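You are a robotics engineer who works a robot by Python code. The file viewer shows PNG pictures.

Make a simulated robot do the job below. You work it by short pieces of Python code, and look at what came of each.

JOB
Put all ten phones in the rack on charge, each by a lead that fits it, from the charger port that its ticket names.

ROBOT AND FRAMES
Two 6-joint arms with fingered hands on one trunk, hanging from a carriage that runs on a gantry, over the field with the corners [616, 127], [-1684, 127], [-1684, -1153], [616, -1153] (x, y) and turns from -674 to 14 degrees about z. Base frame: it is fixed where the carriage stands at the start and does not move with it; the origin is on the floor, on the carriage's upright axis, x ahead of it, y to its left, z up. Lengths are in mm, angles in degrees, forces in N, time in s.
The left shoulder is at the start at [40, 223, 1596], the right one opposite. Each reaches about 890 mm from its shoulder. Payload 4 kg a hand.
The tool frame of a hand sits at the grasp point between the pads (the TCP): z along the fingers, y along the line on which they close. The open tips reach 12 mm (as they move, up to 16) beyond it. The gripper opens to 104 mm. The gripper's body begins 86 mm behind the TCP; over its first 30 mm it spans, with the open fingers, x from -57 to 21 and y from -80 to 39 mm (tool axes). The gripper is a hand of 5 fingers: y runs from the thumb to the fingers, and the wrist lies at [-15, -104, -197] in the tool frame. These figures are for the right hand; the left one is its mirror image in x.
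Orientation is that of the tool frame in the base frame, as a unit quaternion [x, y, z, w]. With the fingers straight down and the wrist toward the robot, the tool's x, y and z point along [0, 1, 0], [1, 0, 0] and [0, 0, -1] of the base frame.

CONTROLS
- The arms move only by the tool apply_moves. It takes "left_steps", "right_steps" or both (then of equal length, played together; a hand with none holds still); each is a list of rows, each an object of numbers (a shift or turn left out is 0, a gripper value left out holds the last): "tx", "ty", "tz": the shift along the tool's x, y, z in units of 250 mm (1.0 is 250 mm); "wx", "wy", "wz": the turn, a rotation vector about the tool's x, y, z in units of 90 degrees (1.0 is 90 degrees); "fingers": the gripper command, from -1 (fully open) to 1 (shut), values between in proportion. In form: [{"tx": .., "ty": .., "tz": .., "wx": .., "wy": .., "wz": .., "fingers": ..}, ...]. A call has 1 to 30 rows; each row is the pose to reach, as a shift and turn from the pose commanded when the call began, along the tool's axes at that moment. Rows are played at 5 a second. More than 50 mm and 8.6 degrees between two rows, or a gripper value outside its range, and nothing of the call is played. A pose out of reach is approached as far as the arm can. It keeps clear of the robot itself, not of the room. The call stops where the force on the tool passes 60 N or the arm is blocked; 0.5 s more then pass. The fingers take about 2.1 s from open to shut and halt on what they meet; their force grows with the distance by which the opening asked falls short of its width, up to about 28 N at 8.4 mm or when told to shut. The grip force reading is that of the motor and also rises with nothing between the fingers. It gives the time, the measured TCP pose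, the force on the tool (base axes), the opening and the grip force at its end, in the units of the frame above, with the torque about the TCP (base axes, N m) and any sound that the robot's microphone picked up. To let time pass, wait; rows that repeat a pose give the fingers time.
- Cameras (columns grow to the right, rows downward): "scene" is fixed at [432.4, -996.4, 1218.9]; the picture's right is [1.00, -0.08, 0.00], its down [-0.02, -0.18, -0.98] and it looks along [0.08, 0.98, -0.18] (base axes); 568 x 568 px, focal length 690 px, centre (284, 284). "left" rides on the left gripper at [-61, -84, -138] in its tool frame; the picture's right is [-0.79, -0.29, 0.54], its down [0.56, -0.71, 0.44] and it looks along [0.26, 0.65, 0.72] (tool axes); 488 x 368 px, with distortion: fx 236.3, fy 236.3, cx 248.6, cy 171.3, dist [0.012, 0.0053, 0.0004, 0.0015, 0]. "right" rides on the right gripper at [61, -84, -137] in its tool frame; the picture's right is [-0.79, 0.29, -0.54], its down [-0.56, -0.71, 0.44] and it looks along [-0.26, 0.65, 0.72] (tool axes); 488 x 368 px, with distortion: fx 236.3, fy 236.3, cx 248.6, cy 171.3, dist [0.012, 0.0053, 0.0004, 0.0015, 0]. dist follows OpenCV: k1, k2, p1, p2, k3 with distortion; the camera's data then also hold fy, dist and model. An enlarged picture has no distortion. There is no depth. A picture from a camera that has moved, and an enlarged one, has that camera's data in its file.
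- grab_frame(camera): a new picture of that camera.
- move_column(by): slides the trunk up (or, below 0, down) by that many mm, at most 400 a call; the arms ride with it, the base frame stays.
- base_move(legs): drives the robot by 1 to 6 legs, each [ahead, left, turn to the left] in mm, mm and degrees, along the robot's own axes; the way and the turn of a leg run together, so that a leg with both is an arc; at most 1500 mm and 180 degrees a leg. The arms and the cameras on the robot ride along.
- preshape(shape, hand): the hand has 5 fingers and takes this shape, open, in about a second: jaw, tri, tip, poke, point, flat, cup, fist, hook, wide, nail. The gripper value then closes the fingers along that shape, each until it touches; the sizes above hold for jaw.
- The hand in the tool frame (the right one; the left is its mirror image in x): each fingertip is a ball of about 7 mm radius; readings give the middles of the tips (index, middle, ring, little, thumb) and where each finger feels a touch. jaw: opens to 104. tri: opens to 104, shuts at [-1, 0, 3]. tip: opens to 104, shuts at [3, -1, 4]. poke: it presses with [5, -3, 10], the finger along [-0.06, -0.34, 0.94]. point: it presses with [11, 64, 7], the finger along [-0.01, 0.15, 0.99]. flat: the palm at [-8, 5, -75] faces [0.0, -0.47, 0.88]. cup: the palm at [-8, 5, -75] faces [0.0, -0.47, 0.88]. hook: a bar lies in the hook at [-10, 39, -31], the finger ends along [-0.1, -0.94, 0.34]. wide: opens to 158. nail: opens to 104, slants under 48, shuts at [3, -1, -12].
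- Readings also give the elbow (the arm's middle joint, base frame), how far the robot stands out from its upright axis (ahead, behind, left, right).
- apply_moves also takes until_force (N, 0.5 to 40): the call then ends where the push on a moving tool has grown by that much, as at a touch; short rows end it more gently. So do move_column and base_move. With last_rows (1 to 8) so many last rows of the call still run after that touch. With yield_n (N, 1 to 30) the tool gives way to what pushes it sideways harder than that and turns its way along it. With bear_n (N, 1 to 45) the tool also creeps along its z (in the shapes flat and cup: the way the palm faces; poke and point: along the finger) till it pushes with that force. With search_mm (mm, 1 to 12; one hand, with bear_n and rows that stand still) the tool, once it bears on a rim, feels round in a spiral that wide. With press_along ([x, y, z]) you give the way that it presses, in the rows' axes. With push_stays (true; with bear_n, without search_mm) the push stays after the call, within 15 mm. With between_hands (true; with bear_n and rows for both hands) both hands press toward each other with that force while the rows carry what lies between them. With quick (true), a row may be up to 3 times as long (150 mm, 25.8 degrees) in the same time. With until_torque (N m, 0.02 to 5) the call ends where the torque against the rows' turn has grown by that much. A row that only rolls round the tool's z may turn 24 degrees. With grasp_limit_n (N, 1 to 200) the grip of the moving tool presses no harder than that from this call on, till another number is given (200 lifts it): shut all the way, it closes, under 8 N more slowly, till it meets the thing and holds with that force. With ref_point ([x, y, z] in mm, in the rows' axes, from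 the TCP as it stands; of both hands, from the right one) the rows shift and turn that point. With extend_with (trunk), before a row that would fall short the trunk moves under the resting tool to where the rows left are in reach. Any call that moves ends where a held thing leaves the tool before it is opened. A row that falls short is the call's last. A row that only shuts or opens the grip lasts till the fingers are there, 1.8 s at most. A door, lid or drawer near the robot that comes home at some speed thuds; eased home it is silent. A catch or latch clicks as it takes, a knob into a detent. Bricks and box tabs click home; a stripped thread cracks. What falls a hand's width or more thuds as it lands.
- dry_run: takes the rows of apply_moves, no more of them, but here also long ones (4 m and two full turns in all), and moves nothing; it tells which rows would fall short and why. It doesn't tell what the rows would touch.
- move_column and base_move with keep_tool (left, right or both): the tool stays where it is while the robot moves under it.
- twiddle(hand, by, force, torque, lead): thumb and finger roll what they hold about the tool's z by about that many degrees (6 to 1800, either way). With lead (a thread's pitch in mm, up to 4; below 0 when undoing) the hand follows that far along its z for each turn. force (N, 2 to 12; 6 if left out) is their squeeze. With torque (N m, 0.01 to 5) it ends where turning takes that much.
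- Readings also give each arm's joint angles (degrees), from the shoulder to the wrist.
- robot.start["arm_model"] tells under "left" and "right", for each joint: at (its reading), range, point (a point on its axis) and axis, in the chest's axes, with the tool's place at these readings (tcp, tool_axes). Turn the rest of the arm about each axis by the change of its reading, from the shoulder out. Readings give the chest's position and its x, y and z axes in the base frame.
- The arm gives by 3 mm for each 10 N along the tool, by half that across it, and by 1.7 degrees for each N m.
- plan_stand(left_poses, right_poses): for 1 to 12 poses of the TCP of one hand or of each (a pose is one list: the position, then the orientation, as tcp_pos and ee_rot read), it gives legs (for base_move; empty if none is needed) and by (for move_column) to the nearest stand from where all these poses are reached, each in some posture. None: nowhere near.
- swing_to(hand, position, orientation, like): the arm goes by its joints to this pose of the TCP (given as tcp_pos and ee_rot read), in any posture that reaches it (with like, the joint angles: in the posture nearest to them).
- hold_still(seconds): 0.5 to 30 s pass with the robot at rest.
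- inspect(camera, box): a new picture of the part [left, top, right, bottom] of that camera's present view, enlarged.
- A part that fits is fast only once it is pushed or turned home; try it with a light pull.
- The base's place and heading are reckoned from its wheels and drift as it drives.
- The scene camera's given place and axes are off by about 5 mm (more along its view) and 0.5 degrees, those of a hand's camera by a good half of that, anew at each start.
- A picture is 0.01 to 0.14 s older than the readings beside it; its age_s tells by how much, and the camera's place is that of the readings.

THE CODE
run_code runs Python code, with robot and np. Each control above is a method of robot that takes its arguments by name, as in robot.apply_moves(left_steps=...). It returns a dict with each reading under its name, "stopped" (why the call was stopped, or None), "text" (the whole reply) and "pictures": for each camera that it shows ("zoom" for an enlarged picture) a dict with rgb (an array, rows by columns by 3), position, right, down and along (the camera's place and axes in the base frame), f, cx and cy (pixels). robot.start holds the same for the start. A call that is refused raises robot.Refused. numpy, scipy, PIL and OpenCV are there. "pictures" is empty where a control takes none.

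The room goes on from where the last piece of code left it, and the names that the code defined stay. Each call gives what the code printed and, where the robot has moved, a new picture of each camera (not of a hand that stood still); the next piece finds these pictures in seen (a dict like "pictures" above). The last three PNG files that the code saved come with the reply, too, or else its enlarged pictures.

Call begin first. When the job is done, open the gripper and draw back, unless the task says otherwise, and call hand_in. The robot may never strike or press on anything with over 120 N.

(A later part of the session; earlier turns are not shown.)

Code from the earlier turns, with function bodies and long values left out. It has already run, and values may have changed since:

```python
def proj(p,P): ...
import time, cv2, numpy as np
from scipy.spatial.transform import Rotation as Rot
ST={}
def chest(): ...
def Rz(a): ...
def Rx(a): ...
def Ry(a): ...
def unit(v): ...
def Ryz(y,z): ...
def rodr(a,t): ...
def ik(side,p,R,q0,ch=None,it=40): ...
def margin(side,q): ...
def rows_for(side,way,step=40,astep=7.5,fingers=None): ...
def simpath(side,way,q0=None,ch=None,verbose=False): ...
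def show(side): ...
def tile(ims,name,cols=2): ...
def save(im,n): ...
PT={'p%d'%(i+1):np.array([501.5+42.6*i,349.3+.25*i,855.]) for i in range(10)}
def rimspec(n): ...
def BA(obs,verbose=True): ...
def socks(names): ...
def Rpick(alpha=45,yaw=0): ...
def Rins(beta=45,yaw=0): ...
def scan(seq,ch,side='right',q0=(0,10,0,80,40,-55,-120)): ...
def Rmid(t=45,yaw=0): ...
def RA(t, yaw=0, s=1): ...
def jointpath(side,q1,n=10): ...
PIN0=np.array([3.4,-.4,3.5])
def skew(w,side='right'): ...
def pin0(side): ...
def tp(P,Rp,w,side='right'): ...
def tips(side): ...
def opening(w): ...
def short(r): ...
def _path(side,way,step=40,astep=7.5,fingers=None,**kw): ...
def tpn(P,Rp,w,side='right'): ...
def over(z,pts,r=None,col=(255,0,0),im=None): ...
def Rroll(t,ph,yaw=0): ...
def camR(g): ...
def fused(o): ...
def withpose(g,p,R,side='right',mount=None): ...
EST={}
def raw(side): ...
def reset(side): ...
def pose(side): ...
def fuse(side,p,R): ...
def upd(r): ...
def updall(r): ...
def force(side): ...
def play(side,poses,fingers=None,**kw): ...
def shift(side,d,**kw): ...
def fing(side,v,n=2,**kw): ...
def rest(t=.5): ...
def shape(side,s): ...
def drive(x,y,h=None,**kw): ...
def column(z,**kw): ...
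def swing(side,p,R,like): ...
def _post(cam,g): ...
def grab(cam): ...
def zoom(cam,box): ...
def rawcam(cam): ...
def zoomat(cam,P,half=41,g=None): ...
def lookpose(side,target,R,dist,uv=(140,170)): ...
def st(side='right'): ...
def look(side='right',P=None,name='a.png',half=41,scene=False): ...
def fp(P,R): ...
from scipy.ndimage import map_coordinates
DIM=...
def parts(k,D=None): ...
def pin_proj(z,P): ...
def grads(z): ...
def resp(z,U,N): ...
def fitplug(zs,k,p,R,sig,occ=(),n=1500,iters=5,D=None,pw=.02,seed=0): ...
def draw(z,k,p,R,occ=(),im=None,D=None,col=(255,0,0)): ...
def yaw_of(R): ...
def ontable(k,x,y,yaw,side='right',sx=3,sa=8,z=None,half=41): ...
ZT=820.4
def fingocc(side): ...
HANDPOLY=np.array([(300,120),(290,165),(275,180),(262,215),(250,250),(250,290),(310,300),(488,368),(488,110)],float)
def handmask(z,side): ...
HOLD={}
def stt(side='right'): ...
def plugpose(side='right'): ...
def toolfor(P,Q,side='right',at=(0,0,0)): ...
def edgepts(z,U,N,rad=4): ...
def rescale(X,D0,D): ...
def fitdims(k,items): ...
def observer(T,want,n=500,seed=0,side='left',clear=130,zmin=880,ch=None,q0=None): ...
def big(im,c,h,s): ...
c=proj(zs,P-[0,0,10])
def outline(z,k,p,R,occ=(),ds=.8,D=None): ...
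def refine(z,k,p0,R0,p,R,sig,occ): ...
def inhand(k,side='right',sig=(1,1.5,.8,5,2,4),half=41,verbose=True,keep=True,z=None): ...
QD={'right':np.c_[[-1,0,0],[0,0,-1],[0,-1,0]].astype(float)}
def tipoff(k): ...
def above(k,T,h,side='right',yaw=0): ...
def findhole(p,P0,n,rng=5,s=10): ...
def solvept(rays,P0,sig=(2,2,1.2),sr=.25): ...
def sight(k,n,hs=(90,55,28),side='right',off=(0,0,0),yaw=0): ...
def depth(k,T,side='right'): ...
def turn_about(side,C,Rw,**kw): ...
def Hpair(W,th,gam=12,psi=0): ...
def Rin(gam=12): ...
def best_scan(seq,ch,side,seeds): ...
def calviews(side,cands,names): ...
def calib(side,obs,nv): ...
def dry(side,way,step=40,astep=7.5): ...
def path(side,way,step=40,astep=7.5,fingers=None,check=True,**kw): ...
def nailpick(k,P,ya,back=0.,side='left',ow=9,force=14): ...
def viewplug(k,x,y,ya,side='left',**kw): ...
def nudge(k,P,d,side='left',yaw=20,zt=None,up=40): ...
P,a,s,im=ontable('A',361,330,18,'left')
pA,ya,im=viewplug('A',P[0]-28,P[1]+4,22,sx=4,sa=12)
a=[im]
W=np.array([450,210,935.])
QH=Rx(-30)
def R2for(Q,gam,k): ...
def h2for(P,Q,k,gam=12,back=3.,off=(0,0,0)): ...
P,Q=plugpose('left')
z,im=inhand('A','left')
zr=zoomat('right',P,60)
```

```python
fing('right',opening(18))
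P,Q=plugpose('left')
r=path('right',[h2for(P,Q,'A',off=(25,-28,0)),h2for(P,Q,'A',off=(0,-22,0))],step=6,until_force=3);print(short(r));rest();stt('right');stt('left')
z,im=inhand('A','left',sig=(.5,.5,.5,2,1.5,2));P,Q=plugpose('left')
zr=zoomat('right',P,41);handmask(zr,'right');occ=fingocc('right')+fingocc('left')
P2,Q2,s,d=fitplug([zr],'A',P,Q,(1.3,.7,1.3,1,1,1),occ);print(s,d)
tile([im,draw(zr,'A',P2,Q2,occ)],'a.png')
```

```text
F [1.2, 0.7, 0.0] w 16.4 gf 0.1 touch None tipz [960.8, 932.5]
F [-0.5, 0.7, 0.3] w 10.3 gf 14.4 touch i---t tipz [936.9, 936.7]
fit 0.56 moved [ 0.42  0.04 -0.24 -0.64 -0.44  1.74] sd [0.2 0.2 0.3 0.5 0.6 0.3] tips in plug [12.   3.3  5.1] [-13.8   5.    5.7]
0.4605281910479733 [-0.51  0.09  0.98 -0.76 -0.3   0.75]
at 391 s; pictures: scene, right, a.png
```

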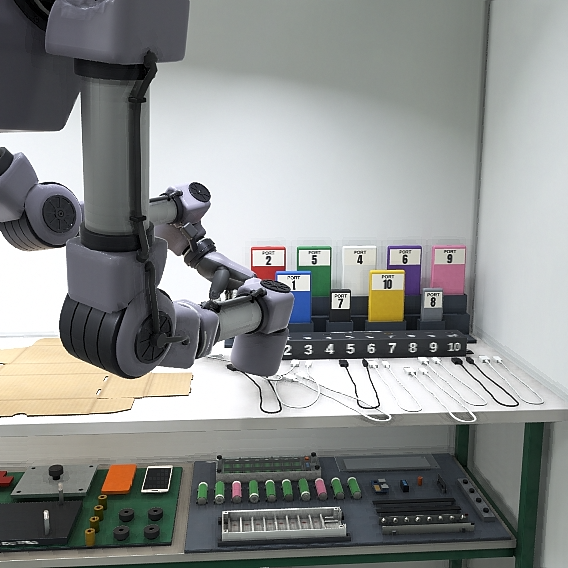

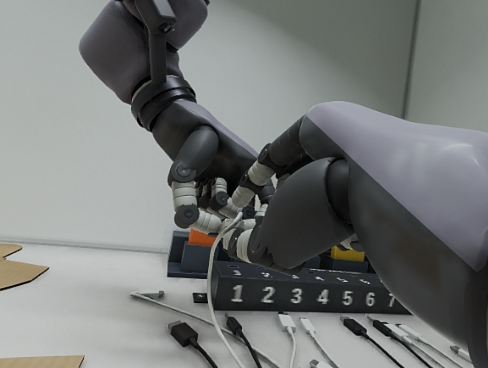

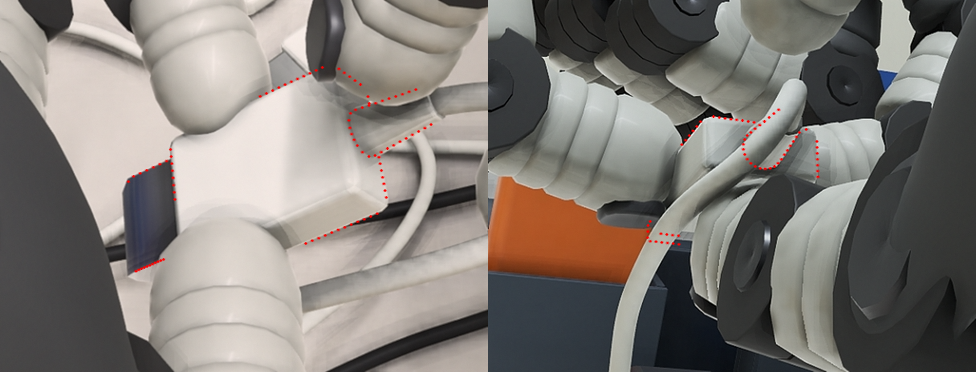

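```python
Pt=P+Q@[-.3,0,.8]
r=path('right',[h2for(Pt,Q,'A')],step=2.5,until_force=3);print(short(r));stt('right');stt('left')
a=[zoomat('left',P)['rgb']]
fing('right',1,n=4,grasp_limit_n=12);st('right');stt('left');a.append(zoomat('left',P)['rgb'])
p,R=pose('right');HOLD['right']=(R.T@(Pt-p),R.T@Q)
fing('left',opening(26));stt('right');a.append(zoomat('left',P)['rgb'])
shift('left',Q@[0,14,16],step=5);stt('right');a.append(zoomat('left',P)['rgb'])
tile(a,'a.png')
```

```text
F [-0.6, -0.3, -0.3] w 16.7 gf 0.1 touch None tipz [949.6, 921.7]
F [-0.8, -0.2, -0.3] w 10.4 gf 14.0 touch i---t tipz [936.9, 936.7]
right tips [449.38 213.1  944.7 ] [453.2  203.48 928.38] F [1.3, -0.5, 0.7] w 1.3 gf 8.8 tool [6.0, 9.0, 4.2] [-3.6, -7.7, 2.6] touch [[449.2, 210.8, 941.2], None, None, None, [453.7, 207.3, 934.0]]
F [-1.4, 0.0, 1.4] w 9.5 gf 14.0 touch i---t tipz [936.9, 935.8]
F [0.0, -0.2, -0.4] w 0.2 gf 4.9 touch i---t tipz [944.6, 929.1]
F [-0.5, 0.0, -0.2] w 0.2 gf 5.0 touch i---t tipz [944.6, 929.1]
at 401 s; pictures: scene, right, left, a.png
```

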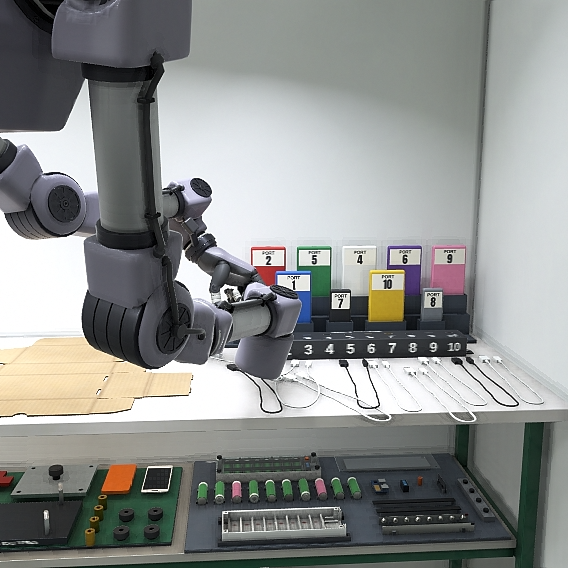

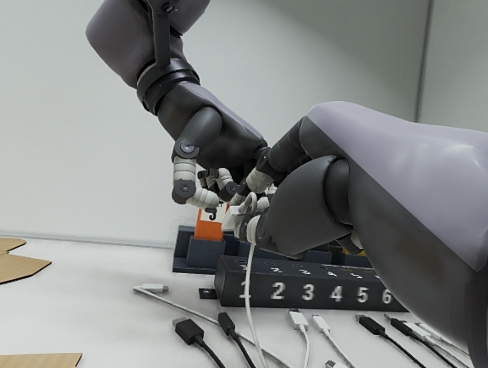

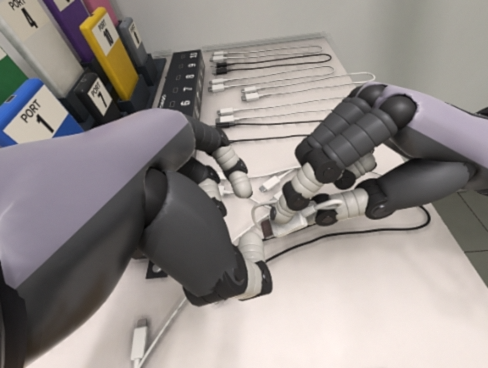

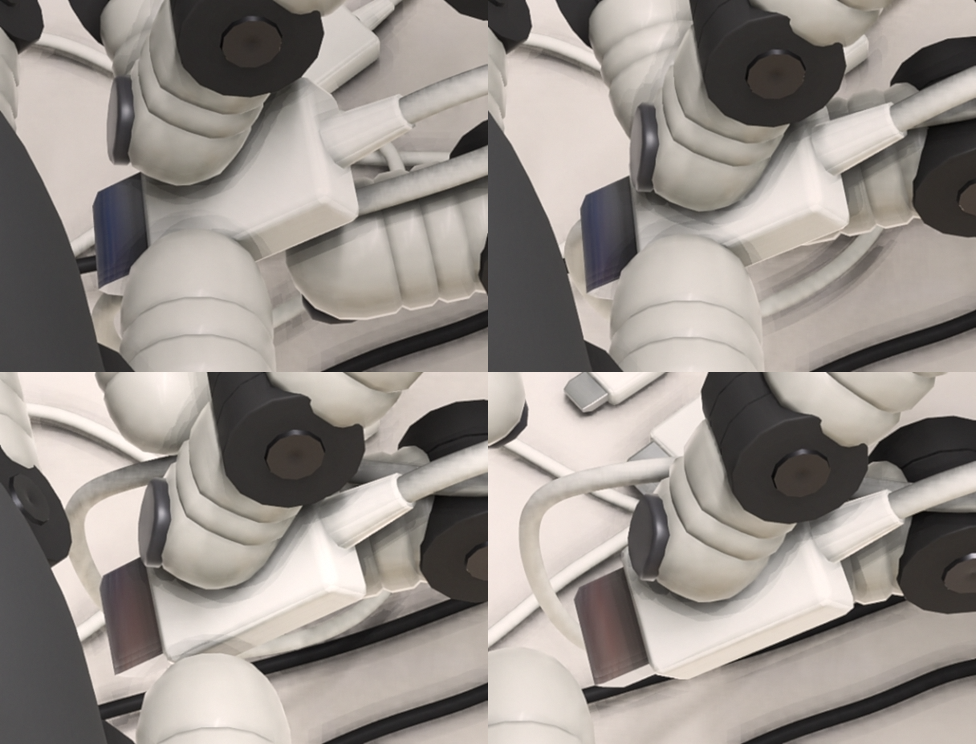

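```python
def both(k,sig=(2,2,2,6,10,8),verbose=True):
    P,Q=plugpose('right');zl=zoomat('left',P+Q@[0,4,0]);zr=zoomat('right',P);handmask(zl,'left');handmask(zr,'right');occ=fingocc('right')+fingocc('left')
    P1,Q1,s,d=fitplug([zl],k,P,Q,sig,occ,n=3000);P1,Q1,d,sd,fr=refine(zl,k,P,Q,P1,Q1,sig,occ)
    P2,Q2,s2,d2=fitplug([zr],k,P1,Q1,(1,.7,1,1.5,1.5,1.5),occ)
    i,t=tips('right')
    if verbose:print('L %.2f'%s,d,'R %.2f'%s2,d2,'tips in plug',(Q1.T@(i-P1)).round(1),(Q1.T@(t-P1)).round(1))
    return P1,Q1,P2,Q2,[draw(zl,k,P1,Q1,occ),draw(zr,k,P2,Q2,occ)]
HANDPOLY[:,0]+=3
shift('left',Q@[-6,12,10]);rest(1)
h,Rh=HOLD['right'];HOLD['right']=(h,Rh@Ry(-10))
P1,Q1,P2,Q2,a=both('A');st('right')
rest(4);P1,Q1,P2,Q2,b=both('A');st('right')
tile(a+b,'a.png')
```

```text
L 0.76 [-1.16  0.33 -0.5  -3.03  0.06  0.72] R 0.63 [ 0.09  0.09  1.41 -0.18  0.28  0.06] tips in plug [ 2.9 -3.1  9.9] [ 4.4 -1.6 -8.4]
right tips [449.39 213.31 944.45] [454.17 204.61 928.91] F [-0.3, 0.9, 0.2] w 0.2 gf 5.3 tool [6.2, 9.0, 4.6] [-4.0, -6.3, 3.2] touch [[450.9, 211.2, 940.6], None, None, None, [454.8, 207.6, 933.7]]
L 0.75 [-1.51  0.32 -0.18 -2.89  0.07  0.86] R 0.62 [ 0.1   0.21  1.37 -0.12  0.09 -0.06] tips in plug [ 3.  -3.   9.8] [ 4.5 -1.6 -8.5]
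right tips [449.39 213.31 944.45] [454.17 204.61 928.91] F [1.4, 0.1, 0.1] w 0.2 gf 5.3 tool [6.2, 9.0, 4.6] [-4.0, -6.3, 3.2] touch [[450.5, 210.9, 941.3], None, None, None, [453.2, 208.3, 934.2]]
at 407 s; pictures: scene, left, a.png
```

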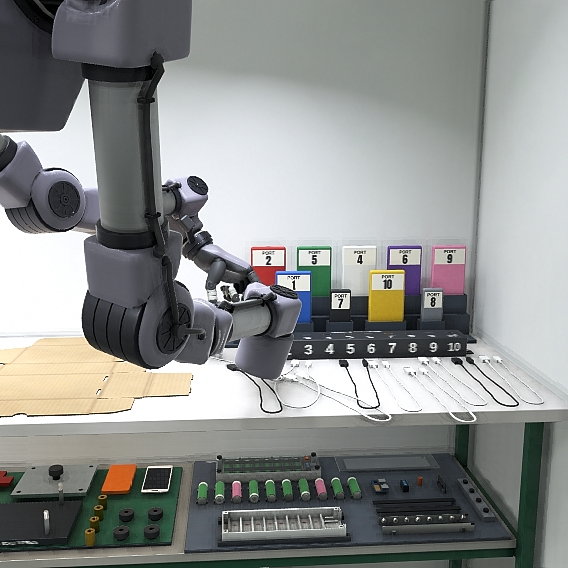

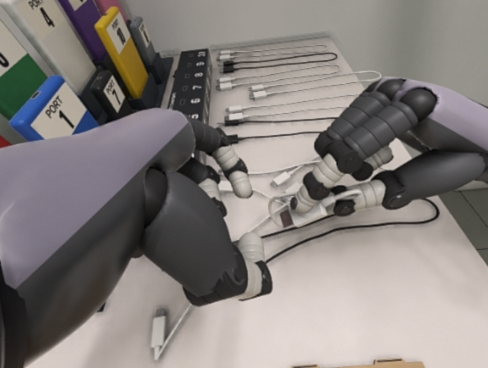

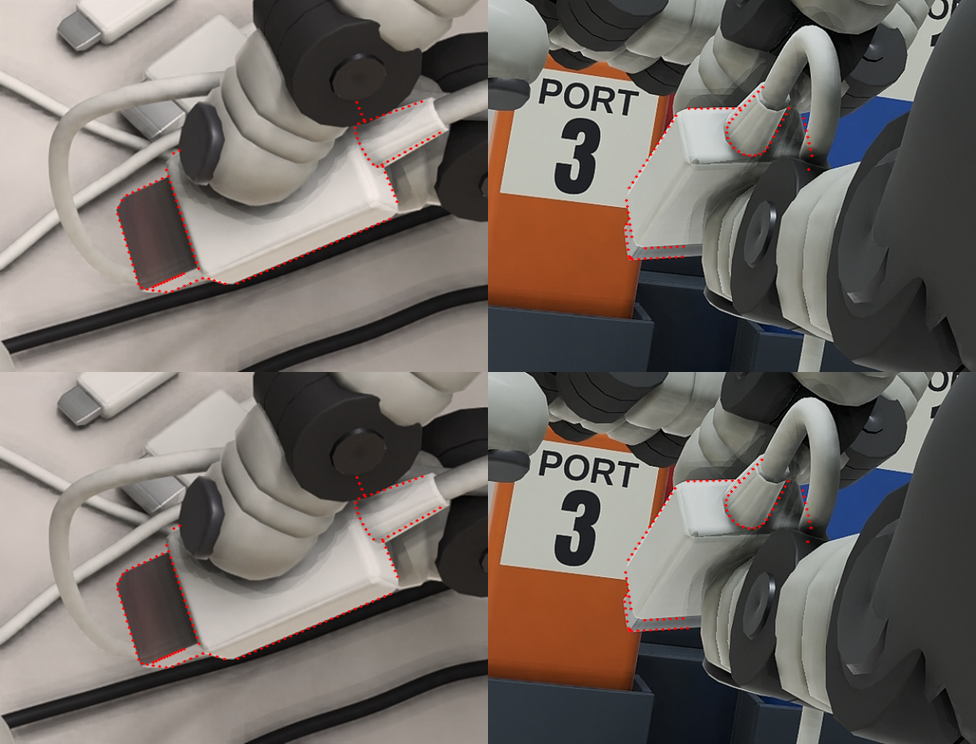

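```python
p,R=pose('right');HOLD['right']=(R.T@(P2-p),R.T@Q2)
QD['right']=Rx(-90)
def chestpose(a,l,z,yaw=0):
    cp,cR=chest();P=cp+cR@[a,l,0];P[2]=z;return P,cR@Rz(yaw)@Ryz((1,0,0),(0,0,-1))
def leftpark():
    p,R=pose('left');path('left',[(p+[-50,10,40],R),chestpose(420,270,1050,-25)])
leftpark();show('left')
def standI(T,hd=75,dist=520,lat=-210,**kw):
    c=np.array([T[0],T[1],0])-Rz(hd)@[dist,lat,0];return drive(c[0],c[1],hd,**kw)
P,Q=plugpose();path('right',[toolfor(P+[30,10,10],Rx(-55))],astep=5);stt();show('right')
standI(PT['p1'],keep_tool='right');show('right');show('left');stt()
path('right',[above('A',PT['p1']+[0,-40,0],60)],astep=5);stt();show('right')
z,im=inhand('A',sig=(1,1,1,3,4,4));save(im,'a.png')
```

```text
left [ 159.17  227.96 1051.92] y [ 0.86  0.51 -0.  ] z [-0.  0. -1.] F [0.6, 0.4, 0.4] w 28.3 gf 0.1 q [0.7, 17.7, 0.0, 135.3, 29.2, -96.5, -5.7]
Traceback (most recent call last):
  File "code68", line 10, in <module>
    P,Q=plugpose();path('right',[toolfor(P+[30,10,10],Rx(-55))],astep=5);stt();show('right')
                   ~~~~^^^^^^^^^^^^^^^^^^^^^^^^^^^^^^^^^^^^^^^^^^^^^^^^^
  File "code61", line 6, in path
    if 'every row is in reach' not in r['text']: raise RuntimeError('dry: '+r['text'].split('\n')[0][:200])
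                                                 ^^^^^^^^^^^^^^^^^^^^^^^^^^^^^^^^^^^^^^^^^^^^^^^^^^^^^^^^^^
RuntimeError: dry: right hand would fall short: row 2, 3, 4 (row 2: the arm would meet the robot's body; short by 11.0 mm and 8.0 degrees; another posture of the arm reaches the last pose; with extend_with the robot loo
at 409 s; pictures: scene, left
```

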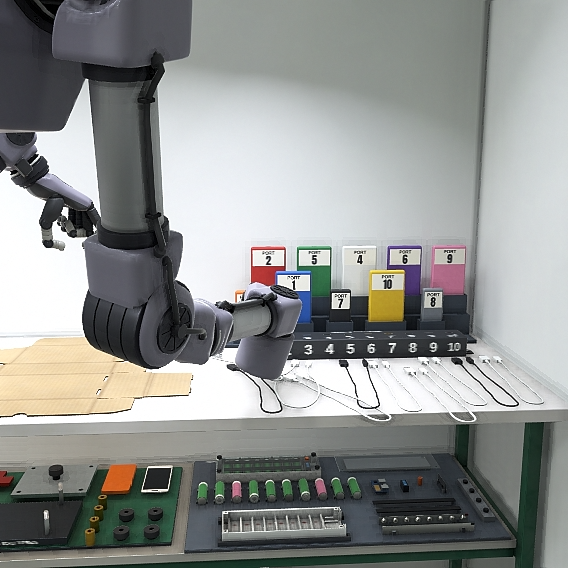

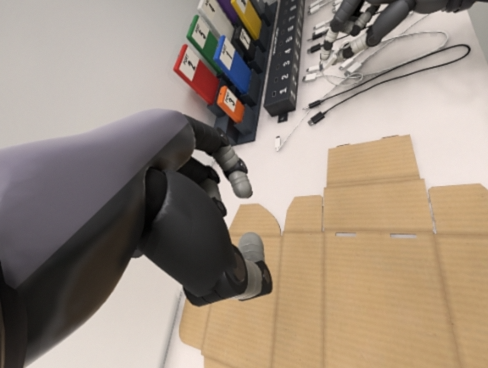

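```python
def keepdrive(x,y,side='right',h=None):
    cp,cR=chest();p,R=pose(side);q=np.array(ST[side+'_joint angles']);H=yaw_of(cR)
    for t in np.linspace(0,1,7)[1:]:
        q,e,P=ik(side,p,R,q,(cp+(np.array([x,y,cp[2]])-cp)*t,cR))
        if e>2 or margin(side,q)<3 or P[:,0].max()>945: raise RuntimeError('keepdrive %s %s'%(q,e))
    r=drive(x,y,h,keep_tool=side);d=np.linalg.norm(pose(side)[0]-p)
    if d>8:print('tool moved',d)
def relstand(P,dist,lat):
    cp,cR=chest();c=np.array([P[0],P[1],0])-cR@[dist,lat,0];return c[0],c[1]
P,Q=plugpose();keepdrive(*relstand(P,520,-150));show('right');stt()
path('right',[toolfor(P+[10,20,10],Rx(-90))],astep=5);stt();show('right');print(relstand(PT['p1'],540,-170))
keepdrive(*relstand(PT['p1'],540,-170));show('right');show('left')
path('right',[above('A',PT['p1']+[0,-20,0],60)],astep=5);stt();show('right')
z,im=inhand('A',sig=(1,1,1,3,4,4));save(im,'a.png')
```

```text
right [455.6 203.2 937.1] y [0.32 0.51 0.8 ] z [-0.24  0.86 -0.46] F [0.4, -0.4, 0.8] w 0.2 gf 6.0 q [-3.0, 15.5, 0.0, 87.4, 124.0, -37.1, -84.7]
F [0.4, -0.4, 0.8] w 0.2 gf 6.0 touch i---t tipz [944.6, 929.0]
F [-0.2, -0.7, -0.8] w 0.2 gf 5.2 touch i---t tipz [948.2, 946.5]
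right [462.19 227.71 950.82] y [0.49 0.87 0.04] z [-0.18  0.15 -0.97] F [-0.2, -0.7, -0.8] w 0.2 gf 5.2 q [11.2, -11.3, 0.0, 100.7, 4.3, -73.3, -2.7]
(np.float64(55.63499999999999), np.float64(3.0100000000000477))
Traceback (most recent call last):
  File "code69", line 12, in <module>
    keepdrive(*relstand(PT['p1'],540,-170));show('right');show('left')
    ~~~~~~~~~^^^^^^^^^^^^^^^^^^^^^^^^^^^^^^
  File "code69", line 6, in keepdrive
    r=drive(x,y,h,keep_tool=side);d=np.linalg.norm(pose(side)[0]-p)
RuntimeError: DRIVE STOP stopped in leg 1: the robot was blocked (the scanner: something stands in the base's way); the commanded pose is now the measured one
at 420 s; pictures: scene, right, left
```

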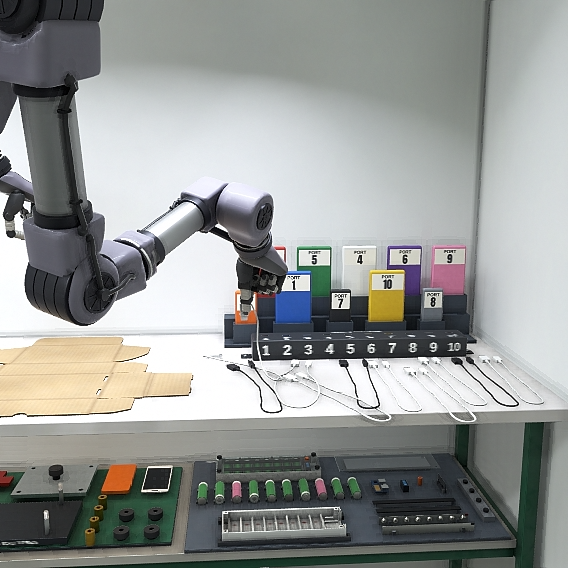

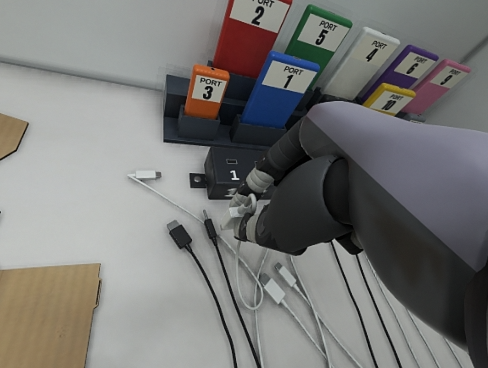

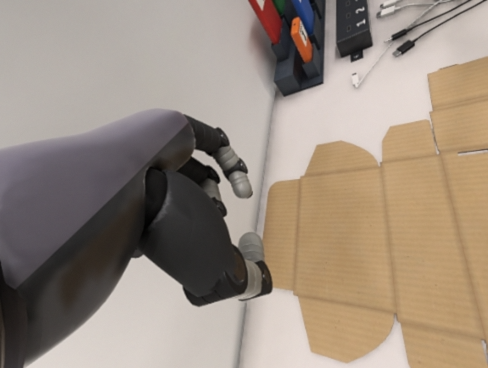

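```python
show('left');print(ST['robot x, y, heading']);stt()
path('left',[chestpose(385,190,1050,-25)]);show('left')
def keepturn(h,side='right'):
    cp,cR=chest();p,R=pose(side);q=np.array(ST[side+'_joint angles']);H=np.degrees(np.arctan2(cR[1,0],cR[0,0]))
    for t in np.linspace(0,1,7)[1:]:
        q,e,P=ik(side,p,R,q,(cp,Rz(H+(h-H)*t)))
        if e>2 or margin(side,q)<3 or P[:,0].max()>945: raise RuntimeError('keepturn %s %s'%(q,e))
    r=drive(cp[0],cp[1],h,keep_tool=side);d=np.linalg.norm(pose(side)[0]-p)
    if d>8:print('tool moved',d)
c=np.array([*PT['p1'][:2],0])-Rz(80)@[520,-230,0];print(c)
keepdrive(c[0]-40,c[1]-20);keepturn(80);show('right');show('left')
path('right',[above('A',PT['p1']+[0,-20,0],60)],astep=5);stt();show('right')
z,im=inhand('A',sig=(1,1,1,3,4,4));save(im,'a.png')
```

```text
left [  51.6  385.4 1052. ] y [ 0.86  0.51 -0.  ] z [-0.  0. -1.] F [0.0, -0.3, -0.5] w 28.3 gf 0.1 q [0.7, 17.7, 0.0, 135.2, 29.2, -96.6, -5.7]
[32.1, -112.8, 55.5]
F [-0.4, -0.2, -0.6] w 0.2 gf 5.6 touch i---t tipz [948.1, 946.4]
Traceback (most recent call last):
  File "code70", line 2, in <module>
    path('left',[chestpose(385,190,1050,-25)]);show('left')
    ~~~~^^^^^^^^^^^^^^^^^^^^^^^^^^^^^^^^^^^^^^
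  File "code61", line 6, in path
    if 'every row is in reach' not in r['text']: raise RuntimeError('dry: '+r['text'].split('\n')[0][:200])
                                                 ^^^^^^^^^^^^^^^^^^^^^^^^^^^^^^^^^^^^^^^^^^^^^^^^^^^^^^^^^^
RuntimeError: dry: left hand would fall short: row 3 (row 3: the arm would meet the robot's body; short by 11.0 mm and 0.0 degrees; another posture of the arm reaches the last pose; with extend_with the robot looks for
at 420 s; pictures: scene
```

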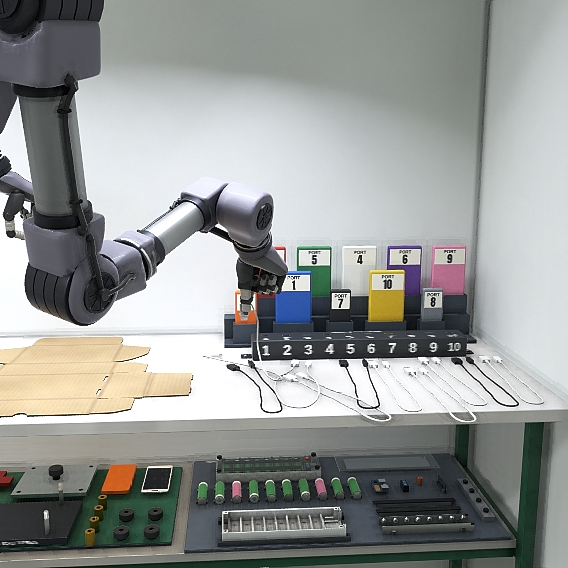

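```python
def keepturn(h,side='right'):
    cp,cR=chest();p,R=pose(side);q=np.array(ST[side+'_joint angles']);H=np.degrees(np.arctan2(cR[1,0],cR[0,0]))
    for t in np.linspace(0,1,7)[1:]:
        q,e,P=ik(side,p,R,q,(cp,Rz(H+(h-H)*t)))
        if e>2 or margin(side,q)<3 or P[:,0].max()>945: raise RuntimeError('keepturn %s %s'%(q,e))
    r=drive(cp[0],cp[1],h,keep_tool=side);d=np.linalg.norm(pose(side)[0]-p)
    if d>8:print('tool moved',d)
c=np.array([*PT['p1'][:2],0])-Rz(80)@[520,-230,0];print(c);show('right')
keepturn(72);show('right')
keepdrive(c[0]-20,c[1]-30);show('right');keepturn(80);show('right');show('left')
path('right',[above('A',PT['p1']+[0,-20,0],60)],astep=5);stt();show('right')
z,im=inhand('A',sig=(1,1,1,3,4,4));save(im,'a.png')
```

```text
[ 185.3  -121.06    0.  ]
right [461.9 227.1 950.7] y [0.49 0.87 0.05] z [-0.18  0.15 -0.97] F [-0.4, -0.2, -0.6] w 0.2 gf 5.6 q [8.1, -10.5, 0.0, 104.9, 5.4, -74.5, -3.0]
Traceback (most recent call last):
  File "code71", line 9, in <module>
    keepturn(72);show('right')
    ~~~~~~~~^^^^
  File "code71", line 6, in keepturn
    r=drive(cp[0],cp[1],h,keep_tool=side);d=np.linalg.norm(pose(side)[0]-p)
RuntimeError: DRIVE STOP stopped in leg 1: the robot was blocked (the scanner: something stands in the base's way); the commanded pose is now the measured one
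at 422 s; pictures: scene, left
```

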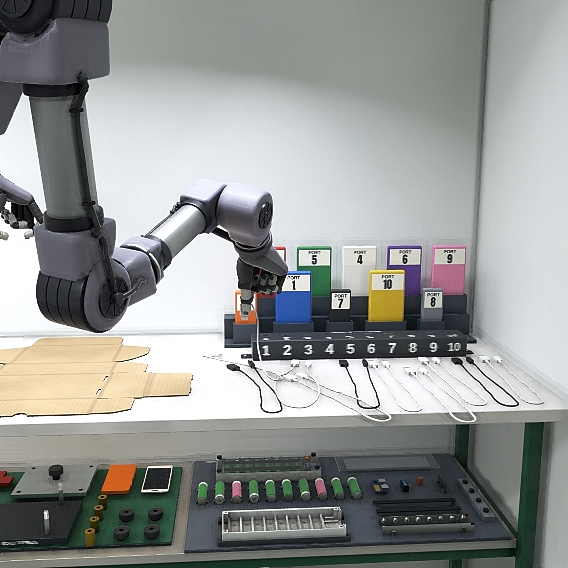

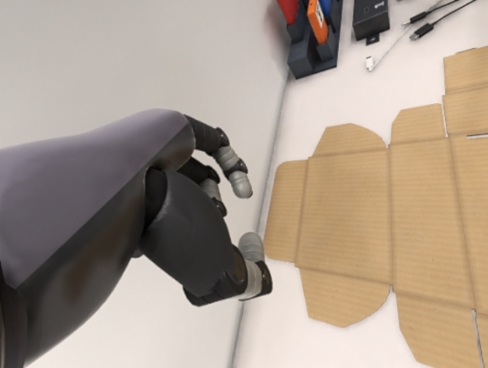

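```python
print('\n'.join(l for l in ST['text'].split('\n') if 'fingertips' not in l))
p,R=pose('left');a=[]
for w in ([(p+[30,-40,40],Rx(45)@R)],[(p+[30,-60,60],Rx(80)@Rz(30)@R)]):
    try: path('left',w);a.append(grab('left')['rgb'])
    except RuntimeError as e: print(e)
if a:tile(a,'a.png')
```

```text
time_s: 422.4
left_tcp_pos: [16.9, 385.3, 1051.7]
left_ee_rot: [0.466, 0.885, 0.0, -0.001]
left_contact_force: [0.8, 0.0, -0.7]
left_moment: [0.03, -0.03, 0.0]
left_grip_width: 28.3
left_grip_force: 0.0
left_shape: nail
left_joint angles: [0.7, 17.7, 0.0, 135.2, 29.2, -96.6, -5.7]
left_elbow: [-213.7, 116.4, 1063.3]
right_tcp_pos: [462.9, 226.8, 949.9]
right_ee_rot: [0.247, 0.962, 0.052, -0.107]
right_contact_force: [-0.6, 0.0, 0.7]
right_moment: [-0.01, -0.02, 0.03]
right_grip_width: 0.2
right_grip_force: 5.3
right_shape: tip
right_touch: [[4.0, 5.1, 4.4], -, -, -, [-1.0, -1.2, 5.0]]
right_joint angles: [5.4, -5.3, 0.0, 108.4, 7.5, -74.2, 1.9]
right_elbow: [248.6, -122.8, 1048.5]
trunk travel left (down, up): [-562.0, 238.0]
robot x, y, heading: [33.2, -111.5, 59.4]
stands out: [552.0, 94.0, 392.0, 302.0]
chest position: [34.4, -113.8, 1388.3]
chest axes: [[0.5094, 0.8605, 0.0], [-0.8605, 0.5094, 0.0], [0.0, 0.0, 1.0]]
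stops so far: 3
stopped in leg 1: the robot was blocked (the scanner: something stands in the base's way); the commanded pose is now the measured one
dry: left hand would fall short: row 4, 5, 6, 7 (row 4: joint 3 at its end (1 is at the shoulder); short by 3.0 mm and 2.0 degrees; the last pose is in reach with the trunk moved by 200.0 mm; with extend_w
dry: left hand would fall short: row 4, 5, 6, 7, 8, 9, 10, 11, 12 (row 4: joint 3 at its end (1 is at the shoulder); short by 5.0 mm and 4.0 degrees; another posture of the arm reaches the last pose; with
at 423 s; pictures: scene
```

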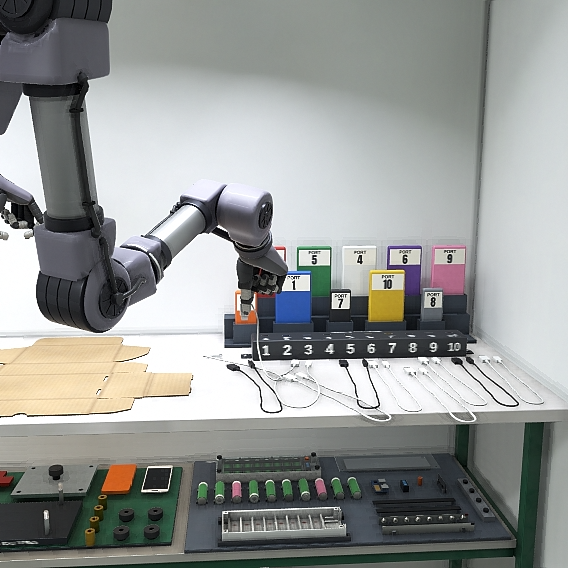

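```python
for f in (lambda:keepdrive(90,-190),lambda:keepturn(80),lambda:keepdrive(165,-150)):
    try: f();print('ok',ST['robot x, y, heading'],ST['chest position'])
    except RuntimeError as e: print(e,ST['robot x, y, heading']);break
show('right');stt()
```

```text
ok [49.4, -133.8, 59.5] [50.7, -137.1, 1388.5]
ok [52.2, -134.9, 80.2] [50.7, -137.1, 1388.5]
ok [165.2, -150.1, 79.9] [165.1, -150.4, 1388.6]
right [460.1 229.4 949.4] y [0.48 0.87 0.05] z [-0.18  0.15 -0.97] F [0.3, -0.4, 0.8] w 0.2 gf 5.1 q [-10.7, -11.2, 0.0, 122.6, -9.5, -69.8, 16.9]
F [0.3, -0.4, 0.8] w 0.2 gf 5.1 touch i---t tipz [946.8, 945.1]
at 432 s; pictures: scene, left
```

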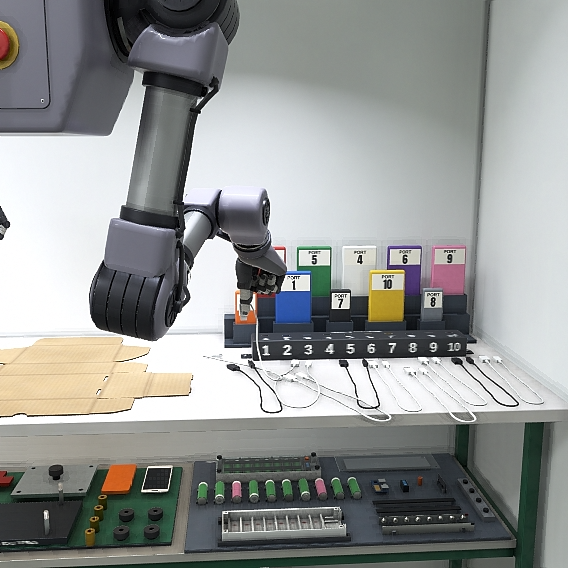

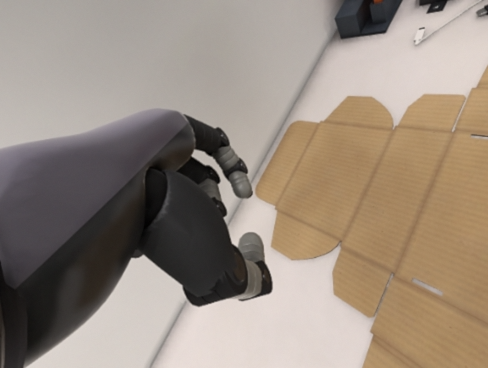

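```python
path('right',[above('A',PT['p1']+[0,-20,0],60)],astep=5);stt();show('right')
z,im=inhand('A',sig=(1,1,1,3,4,4));a=[im]
def sight(k,n,offs=((25,-35,45),(14,-22,14)),side='right',yaw=0):
    rays=[];ims=[];T=PT[n].copy()
    for j,o in enumerate(offs):
        path(side,[above(k,T+[o[0],o[1],0],o[2],side,yaw)]);rest()
        if j==0: grab(side);EST[side]['v']=.01
        z=zoomat(side,T);X,s,im=findhole(z,T,n);ims.append(im);print(X,round(s,2),end=' | ')
        if s>.6: rays.append((z['position'],unit(X-z['position'])));T,e=solvept(rays,PT[n],sig=(3,3,.8))
    print('->',T,e if rays else 'NO RIM');return T,ims
T,ims=sight('A','p1')
z,im=inhand('A',sig=(.5,.5,.5,2,2,2));tile(a+[im]+ims,'a.png')
```

```text
F [-0.1, 0.3, 0.9] w 0.2 gf 5.4 touch i---t tipz [945.7, 944.2]
right [508.84 327.15 948.45] y [0.48 0.87 0.03] z [-0.18  0.14 -0.97] F [-0.1, 0.3, 0.9] w 0.2 gf 5.4 q [6.1, -1.7, 0.0, 104.8, -3.6, -70.1, 22.8]
fit 0.65 moved [-0.16  1.16 -0.    2.56 -5.64 -1.27] sd [0.3 0.7 0.3 0.2 0.7 0.3] tips in plug [ 4.  -3.9  8.3] [  3.6  -3.3 -10.1]
[502.75 350.85 861.7 ] 0.84 | [500.6 350.1 861.7] 0.78 | -> [501.86 350.79 860.96] [1.05, 1.07]
fit 0.68 moved [-0.08 -0.1   0.36 -0.55  1.35  0.31] sd [0.2 0.4 0.2 0.2 0.7 0.2] tips in plug [ 3.8 -3.9  8. ] [  4.   -3.1 -10.4]
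at 437 s; pictures: scene, right, a.png
```

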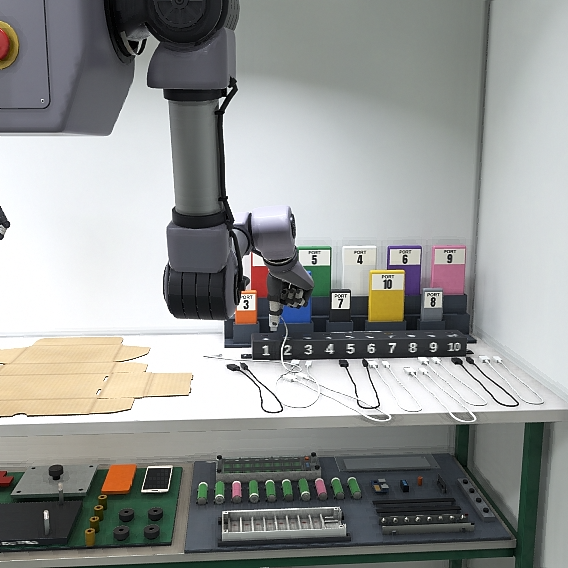

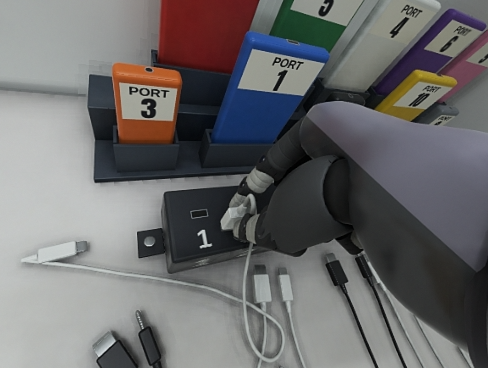

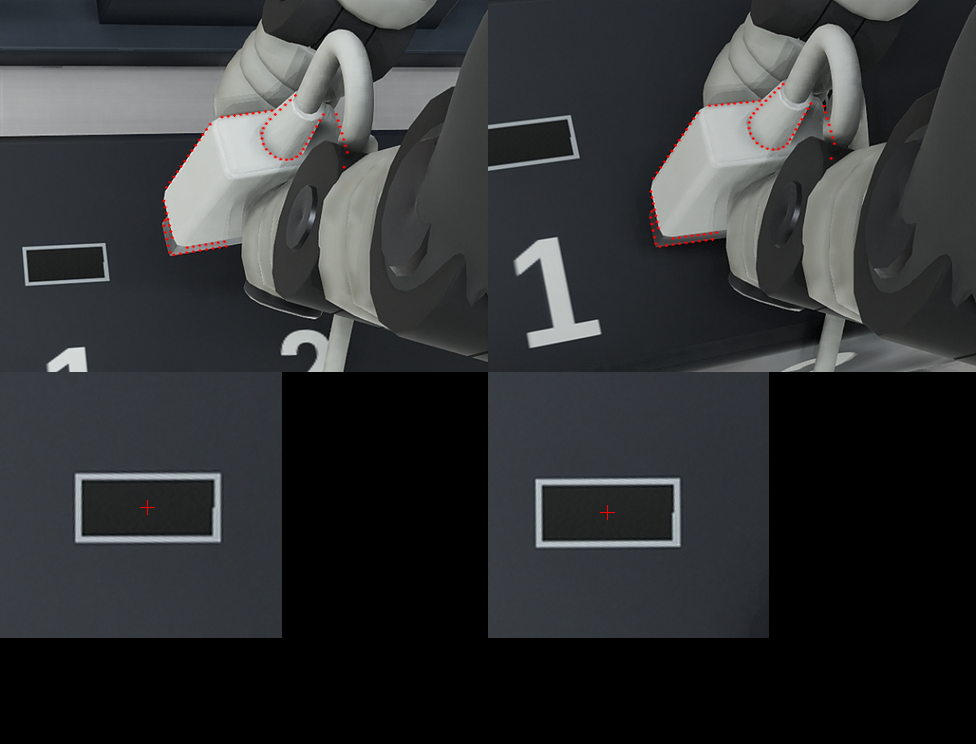

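```python
def rimpts(n,T,yaw=0,ds=.4):
    sp=rimspec(n)
    if sp.get('rnd'):
        a=np.linspace(0,2*np.pi,40,endpoint=False);N=np.c_[np.cos(a),np.sin(a),0*a];X=N*sp['w']/2
    else:
        w,h=sp['w']/2,sp['h']/2;xs=np.arange(-w+.4,w-.3,ds);ys=np.arange(-h+.4,h-.3,ds);X=[];N=[]
        for s in(-1,1):
            X+=[(x,s*h,0) for x in xs]+[(s*w,y,0) for y in ys];N+=[(0,s,0)]*len(xs)+[(s,0,0)]*len(ys)
        X=np.array(X,float);N=np.array(N,float)
    return X@Rz(yaw).T+T,N@Rz(yaw).T
def occmask(z,k,side='right',grow=3):
    P,Q=z['fit'];m=z['mask'].copy()
    for V,r in parts(k):
        uv,d=pin_proj(z,V@Q.T+P);hl=cv2.convexHull(uv.astype(np.int32));cv2.fillPoly(m,[hl],1);cv2.polylines(m,[hl],True,1,int(2*(r*z['f']/d.mean()+grow))+1)
    for C,r in fingocc(side):
        uv,d=pin_proj(z,np.array([C]));cv2.circle(m,(int(uv[0,0]),int(uv[0,1])),int(r*z['f']/d[0]),1,-1)
    return m
def rimfit(z,k,n,T,rng=4,side='right'):
    m=occmask(z,k,side);L=cv2.GaussianBlur(z['rgb'].astype(np.float32).min(2),(0,0),.8);X,N=rimpts(n,T);h,w=L.shape
    def sc(Ds):
        W=(X[None]+Ds[:,None]);v=[]
        for o in(0,-.8,.8):
            uv=pin_proj(z,(W+N*o).reshape(-1,3))[0];c=[uv[:,1]-.5,uv[:,0]-.5];v.append(map_coordinates(L,c,order=1).reshape(len(Ds),-1))
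            if o==0: ok=(map_coordinates(m,c,order=0,cval=1)==0).reshape(len(Ds),-1)
        r=np.clip((v[0]-v[1])/60,-1,1)+.5*np.clip((v[0]-v[2])/60,-1,1)*(n not in('f4','f9','f8','f10'))+np.clip((90-v[1])/90,-1,0)*.3
        return (r*ok).sum(1)/np.sqrt(ok.sum(1)+8)/np.sqrt(len(X)),ok
    g=np.arange(-rng,rng+.01,.2);Ds=np.array([(a,b,0) for a in g for b in g]);s,ok=sc(Ds);s=s-.004*(Ds**2).sum(1);d=Ds[s.argmax()]
    g=np.arange(-.3,.31,.05);Ds=d+np.array([(a,b,0) for a in g for b in g]);s,ok=sc(Ds);j=s.argmax()
    return T+Ds[j],s[j],(X+Ds[j])[ok[j]],ok[j].mean()
def check(k,n,T,sig=(.5,.5,.5,2,2,2),keep=True,rng=4):
    z,im=inhand(k,sig=sig,keep=keep,verbose=False);T2,s,X,fr=rimfit(z,k,n,T,rng);P,Q=z['fit'];tip=P+Q@tipoff(k)
    for u in pin_proj(z,X)[0]: cv2.circle(im,(int((u[0]-.5)*16),int((u[1]-.5)*16)),10,(0,255,0),-1,cv2.LINE_AA,4)
    print('plugfit %.2f rim %.2f vis %.2f'%(z['score'],s,fr),'T',T2,'tip-T',tip-T2,'tilt',np.degrees(Rot.from_matrix(Q@QD['right'].T).as_rotvec()).round(1))
    return T2,tip-T2,big(im,proj(z,tip+[0,0,6]),125,2)
T=np.array([500.6,350.1,861.7])
path('right',[above('A',T+[2,2,0],4)]);rest()
T,e,im=check('A','p1',T);a=[im]
path('right',[above('A',T,2.5)]);rest()
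T,e,im=check('A','p1',T);a.append(im);zs=zoomat('scene',T+[0,0,15],48);a.append(big(zs['rgb'],proj(zs,T+[4,0,10]),100,2.5));tile(a,'a.png',3)
```

```text
plugfit 0.70 rim 1.06 vis 0.57 T [501.65 350.6  861.7 ] tip-T [1.13 1.69 4.11] tilt [ 0.5 -0.3 -0.6]
plugfit 0.72 rim 0.89 vis 0.44 T [502.35 350.2  861.7 ] tip-T [-0.81  0.6   2.65] tilt [ 0.2  0.1 -0.2]
at 441 s; pictures: scene, right, a.png
```

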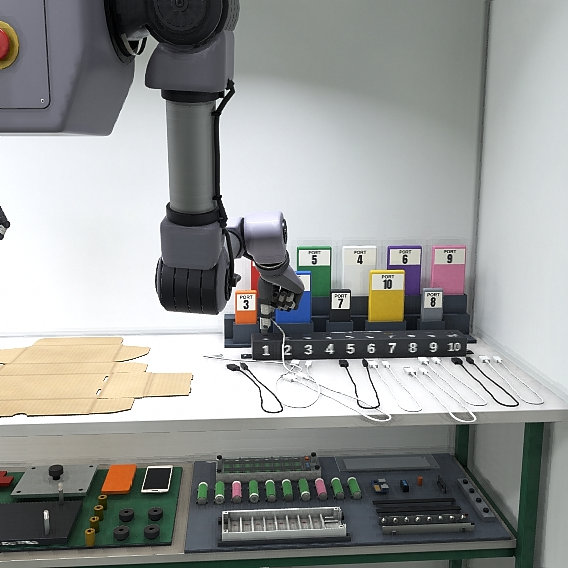

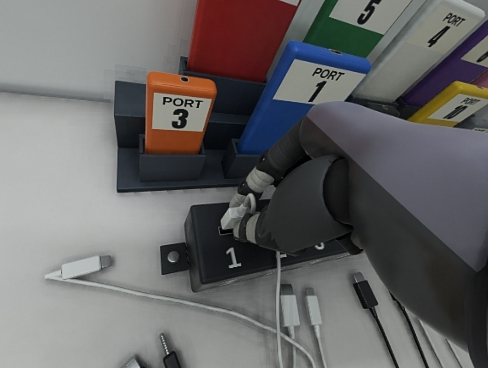

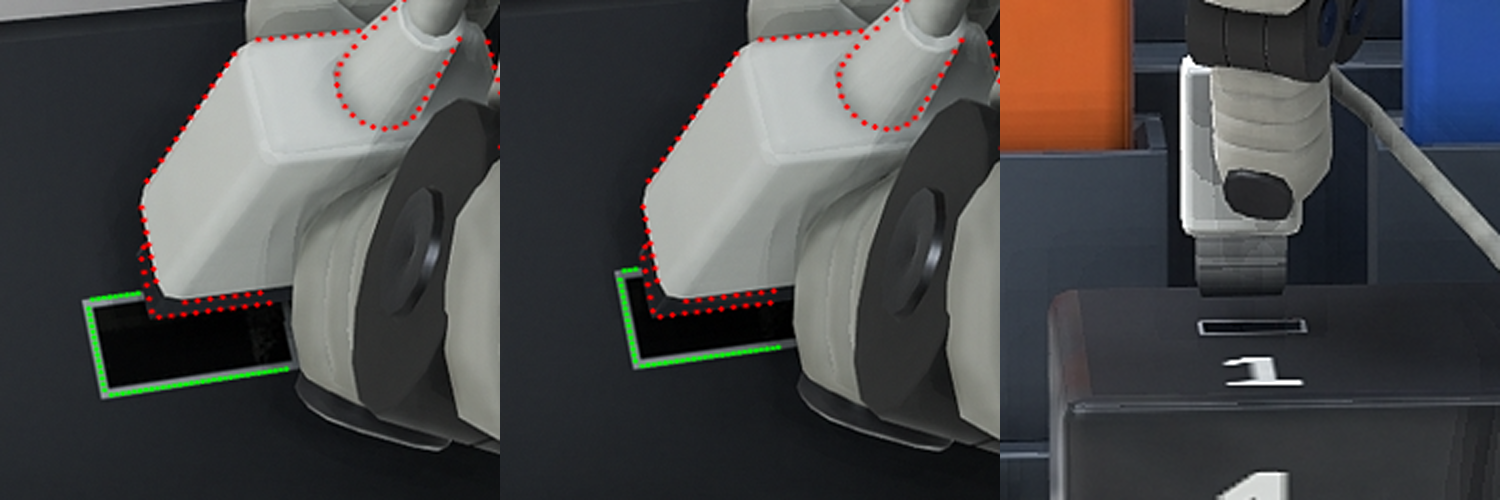

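```python
def sceneshot(T,h=70,s=3.5):
    zs=zoomat('scene',T+[0,0,15],48);return big(zs['rgb'],proj(zs,T+[4,0,8]),h,s)
shift('right',[1.4,.2,-2]);a=[sceneshot(T)]
r=shift('right',[0,0,-12],step=.6,until_force=3);print(short(r),depth('A',T));stt()
a.append(sceneshot(T));T2,e,im=check('A','p1',T,keep=False);a.append(im);tile(a,'a.png',3)
```

```text
stopped in row 9 (right hand): the force on the tool changed [ 0.41  0.89 -2.34]
F [-0.2, -0.6, 0.0] w 0.2 gf 8.6 touch i---t tipz [885.2, 883.3]
plugfit 0.70 rim 0.78 vis 0.38 T [502.8  350.75 861.7 ] tip-T [-0.58  0.27 -1.99] tilt [-0.9  2.   0.9]
at 444 s; pictures: scene, right, a.png
```

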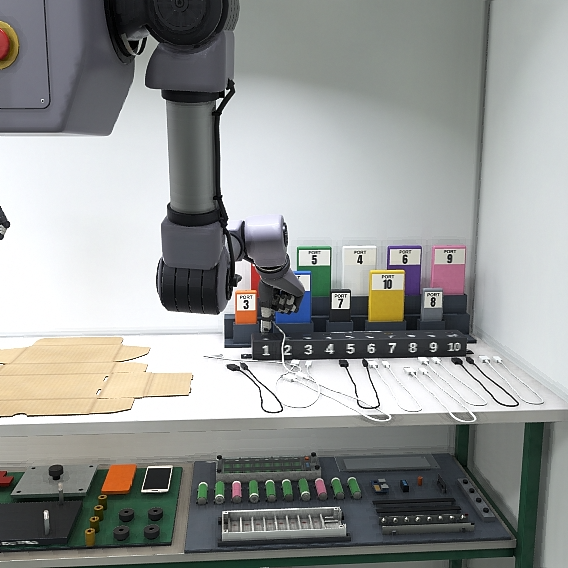

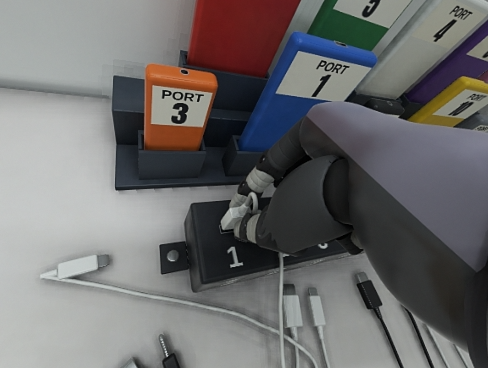

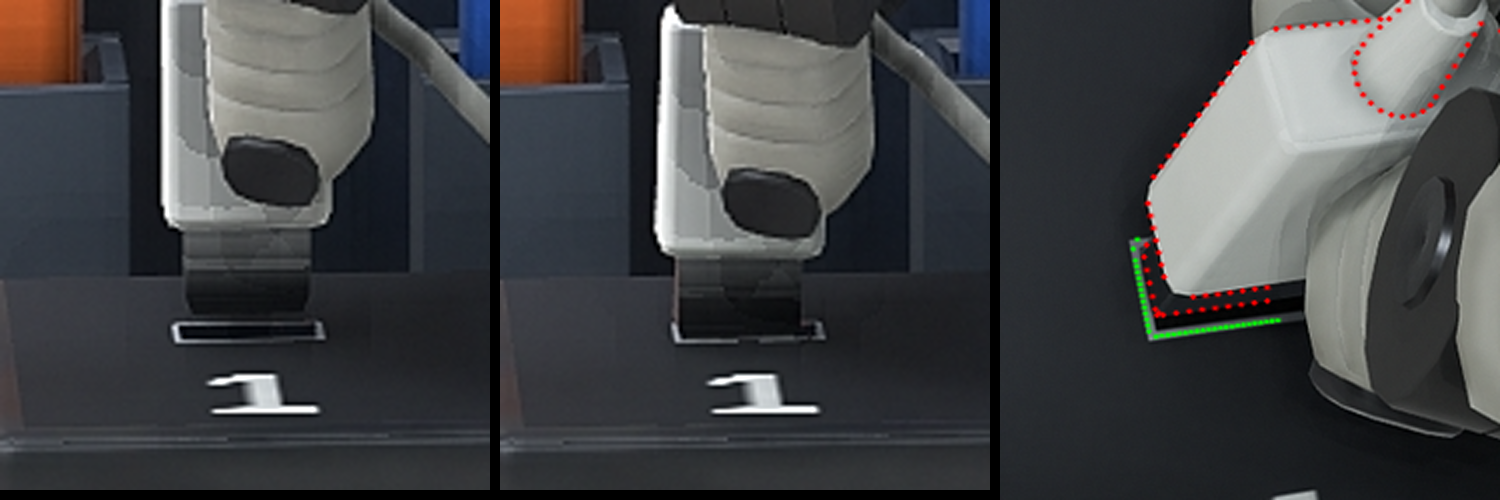

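```python
fing('right',1,n=2,grasp_limit_n=28);stt()
shift('right',[.5,0,1.5]);a=[]
for i in range(5):
    r=shift('right',[0,0,-1.2],step=.4);rest(.4);stt();print(ST['right_moment'],raw('right')[0])
    a.append(sceneshot(T,60,3))
    if force('right')[2]>9:break
tile(a,'a.png',3)
```

```text
F [-0.2, 1.1, -0.4] w 0.2 gf 12.7 touch i---t tipz [884.5, 883.3]
Traceback (most recent call last):
  File "code77", line 4, in <module>
    r=shift('right',[0,0,-1.2],step=.4);rest(.4);stt();print(ST['right_moment'],raw('right')[0])
                                        ~~~~^^^^
Refused: 0.4 is not a number from 0.5 to 30
at 446 s; pictures: scene
```

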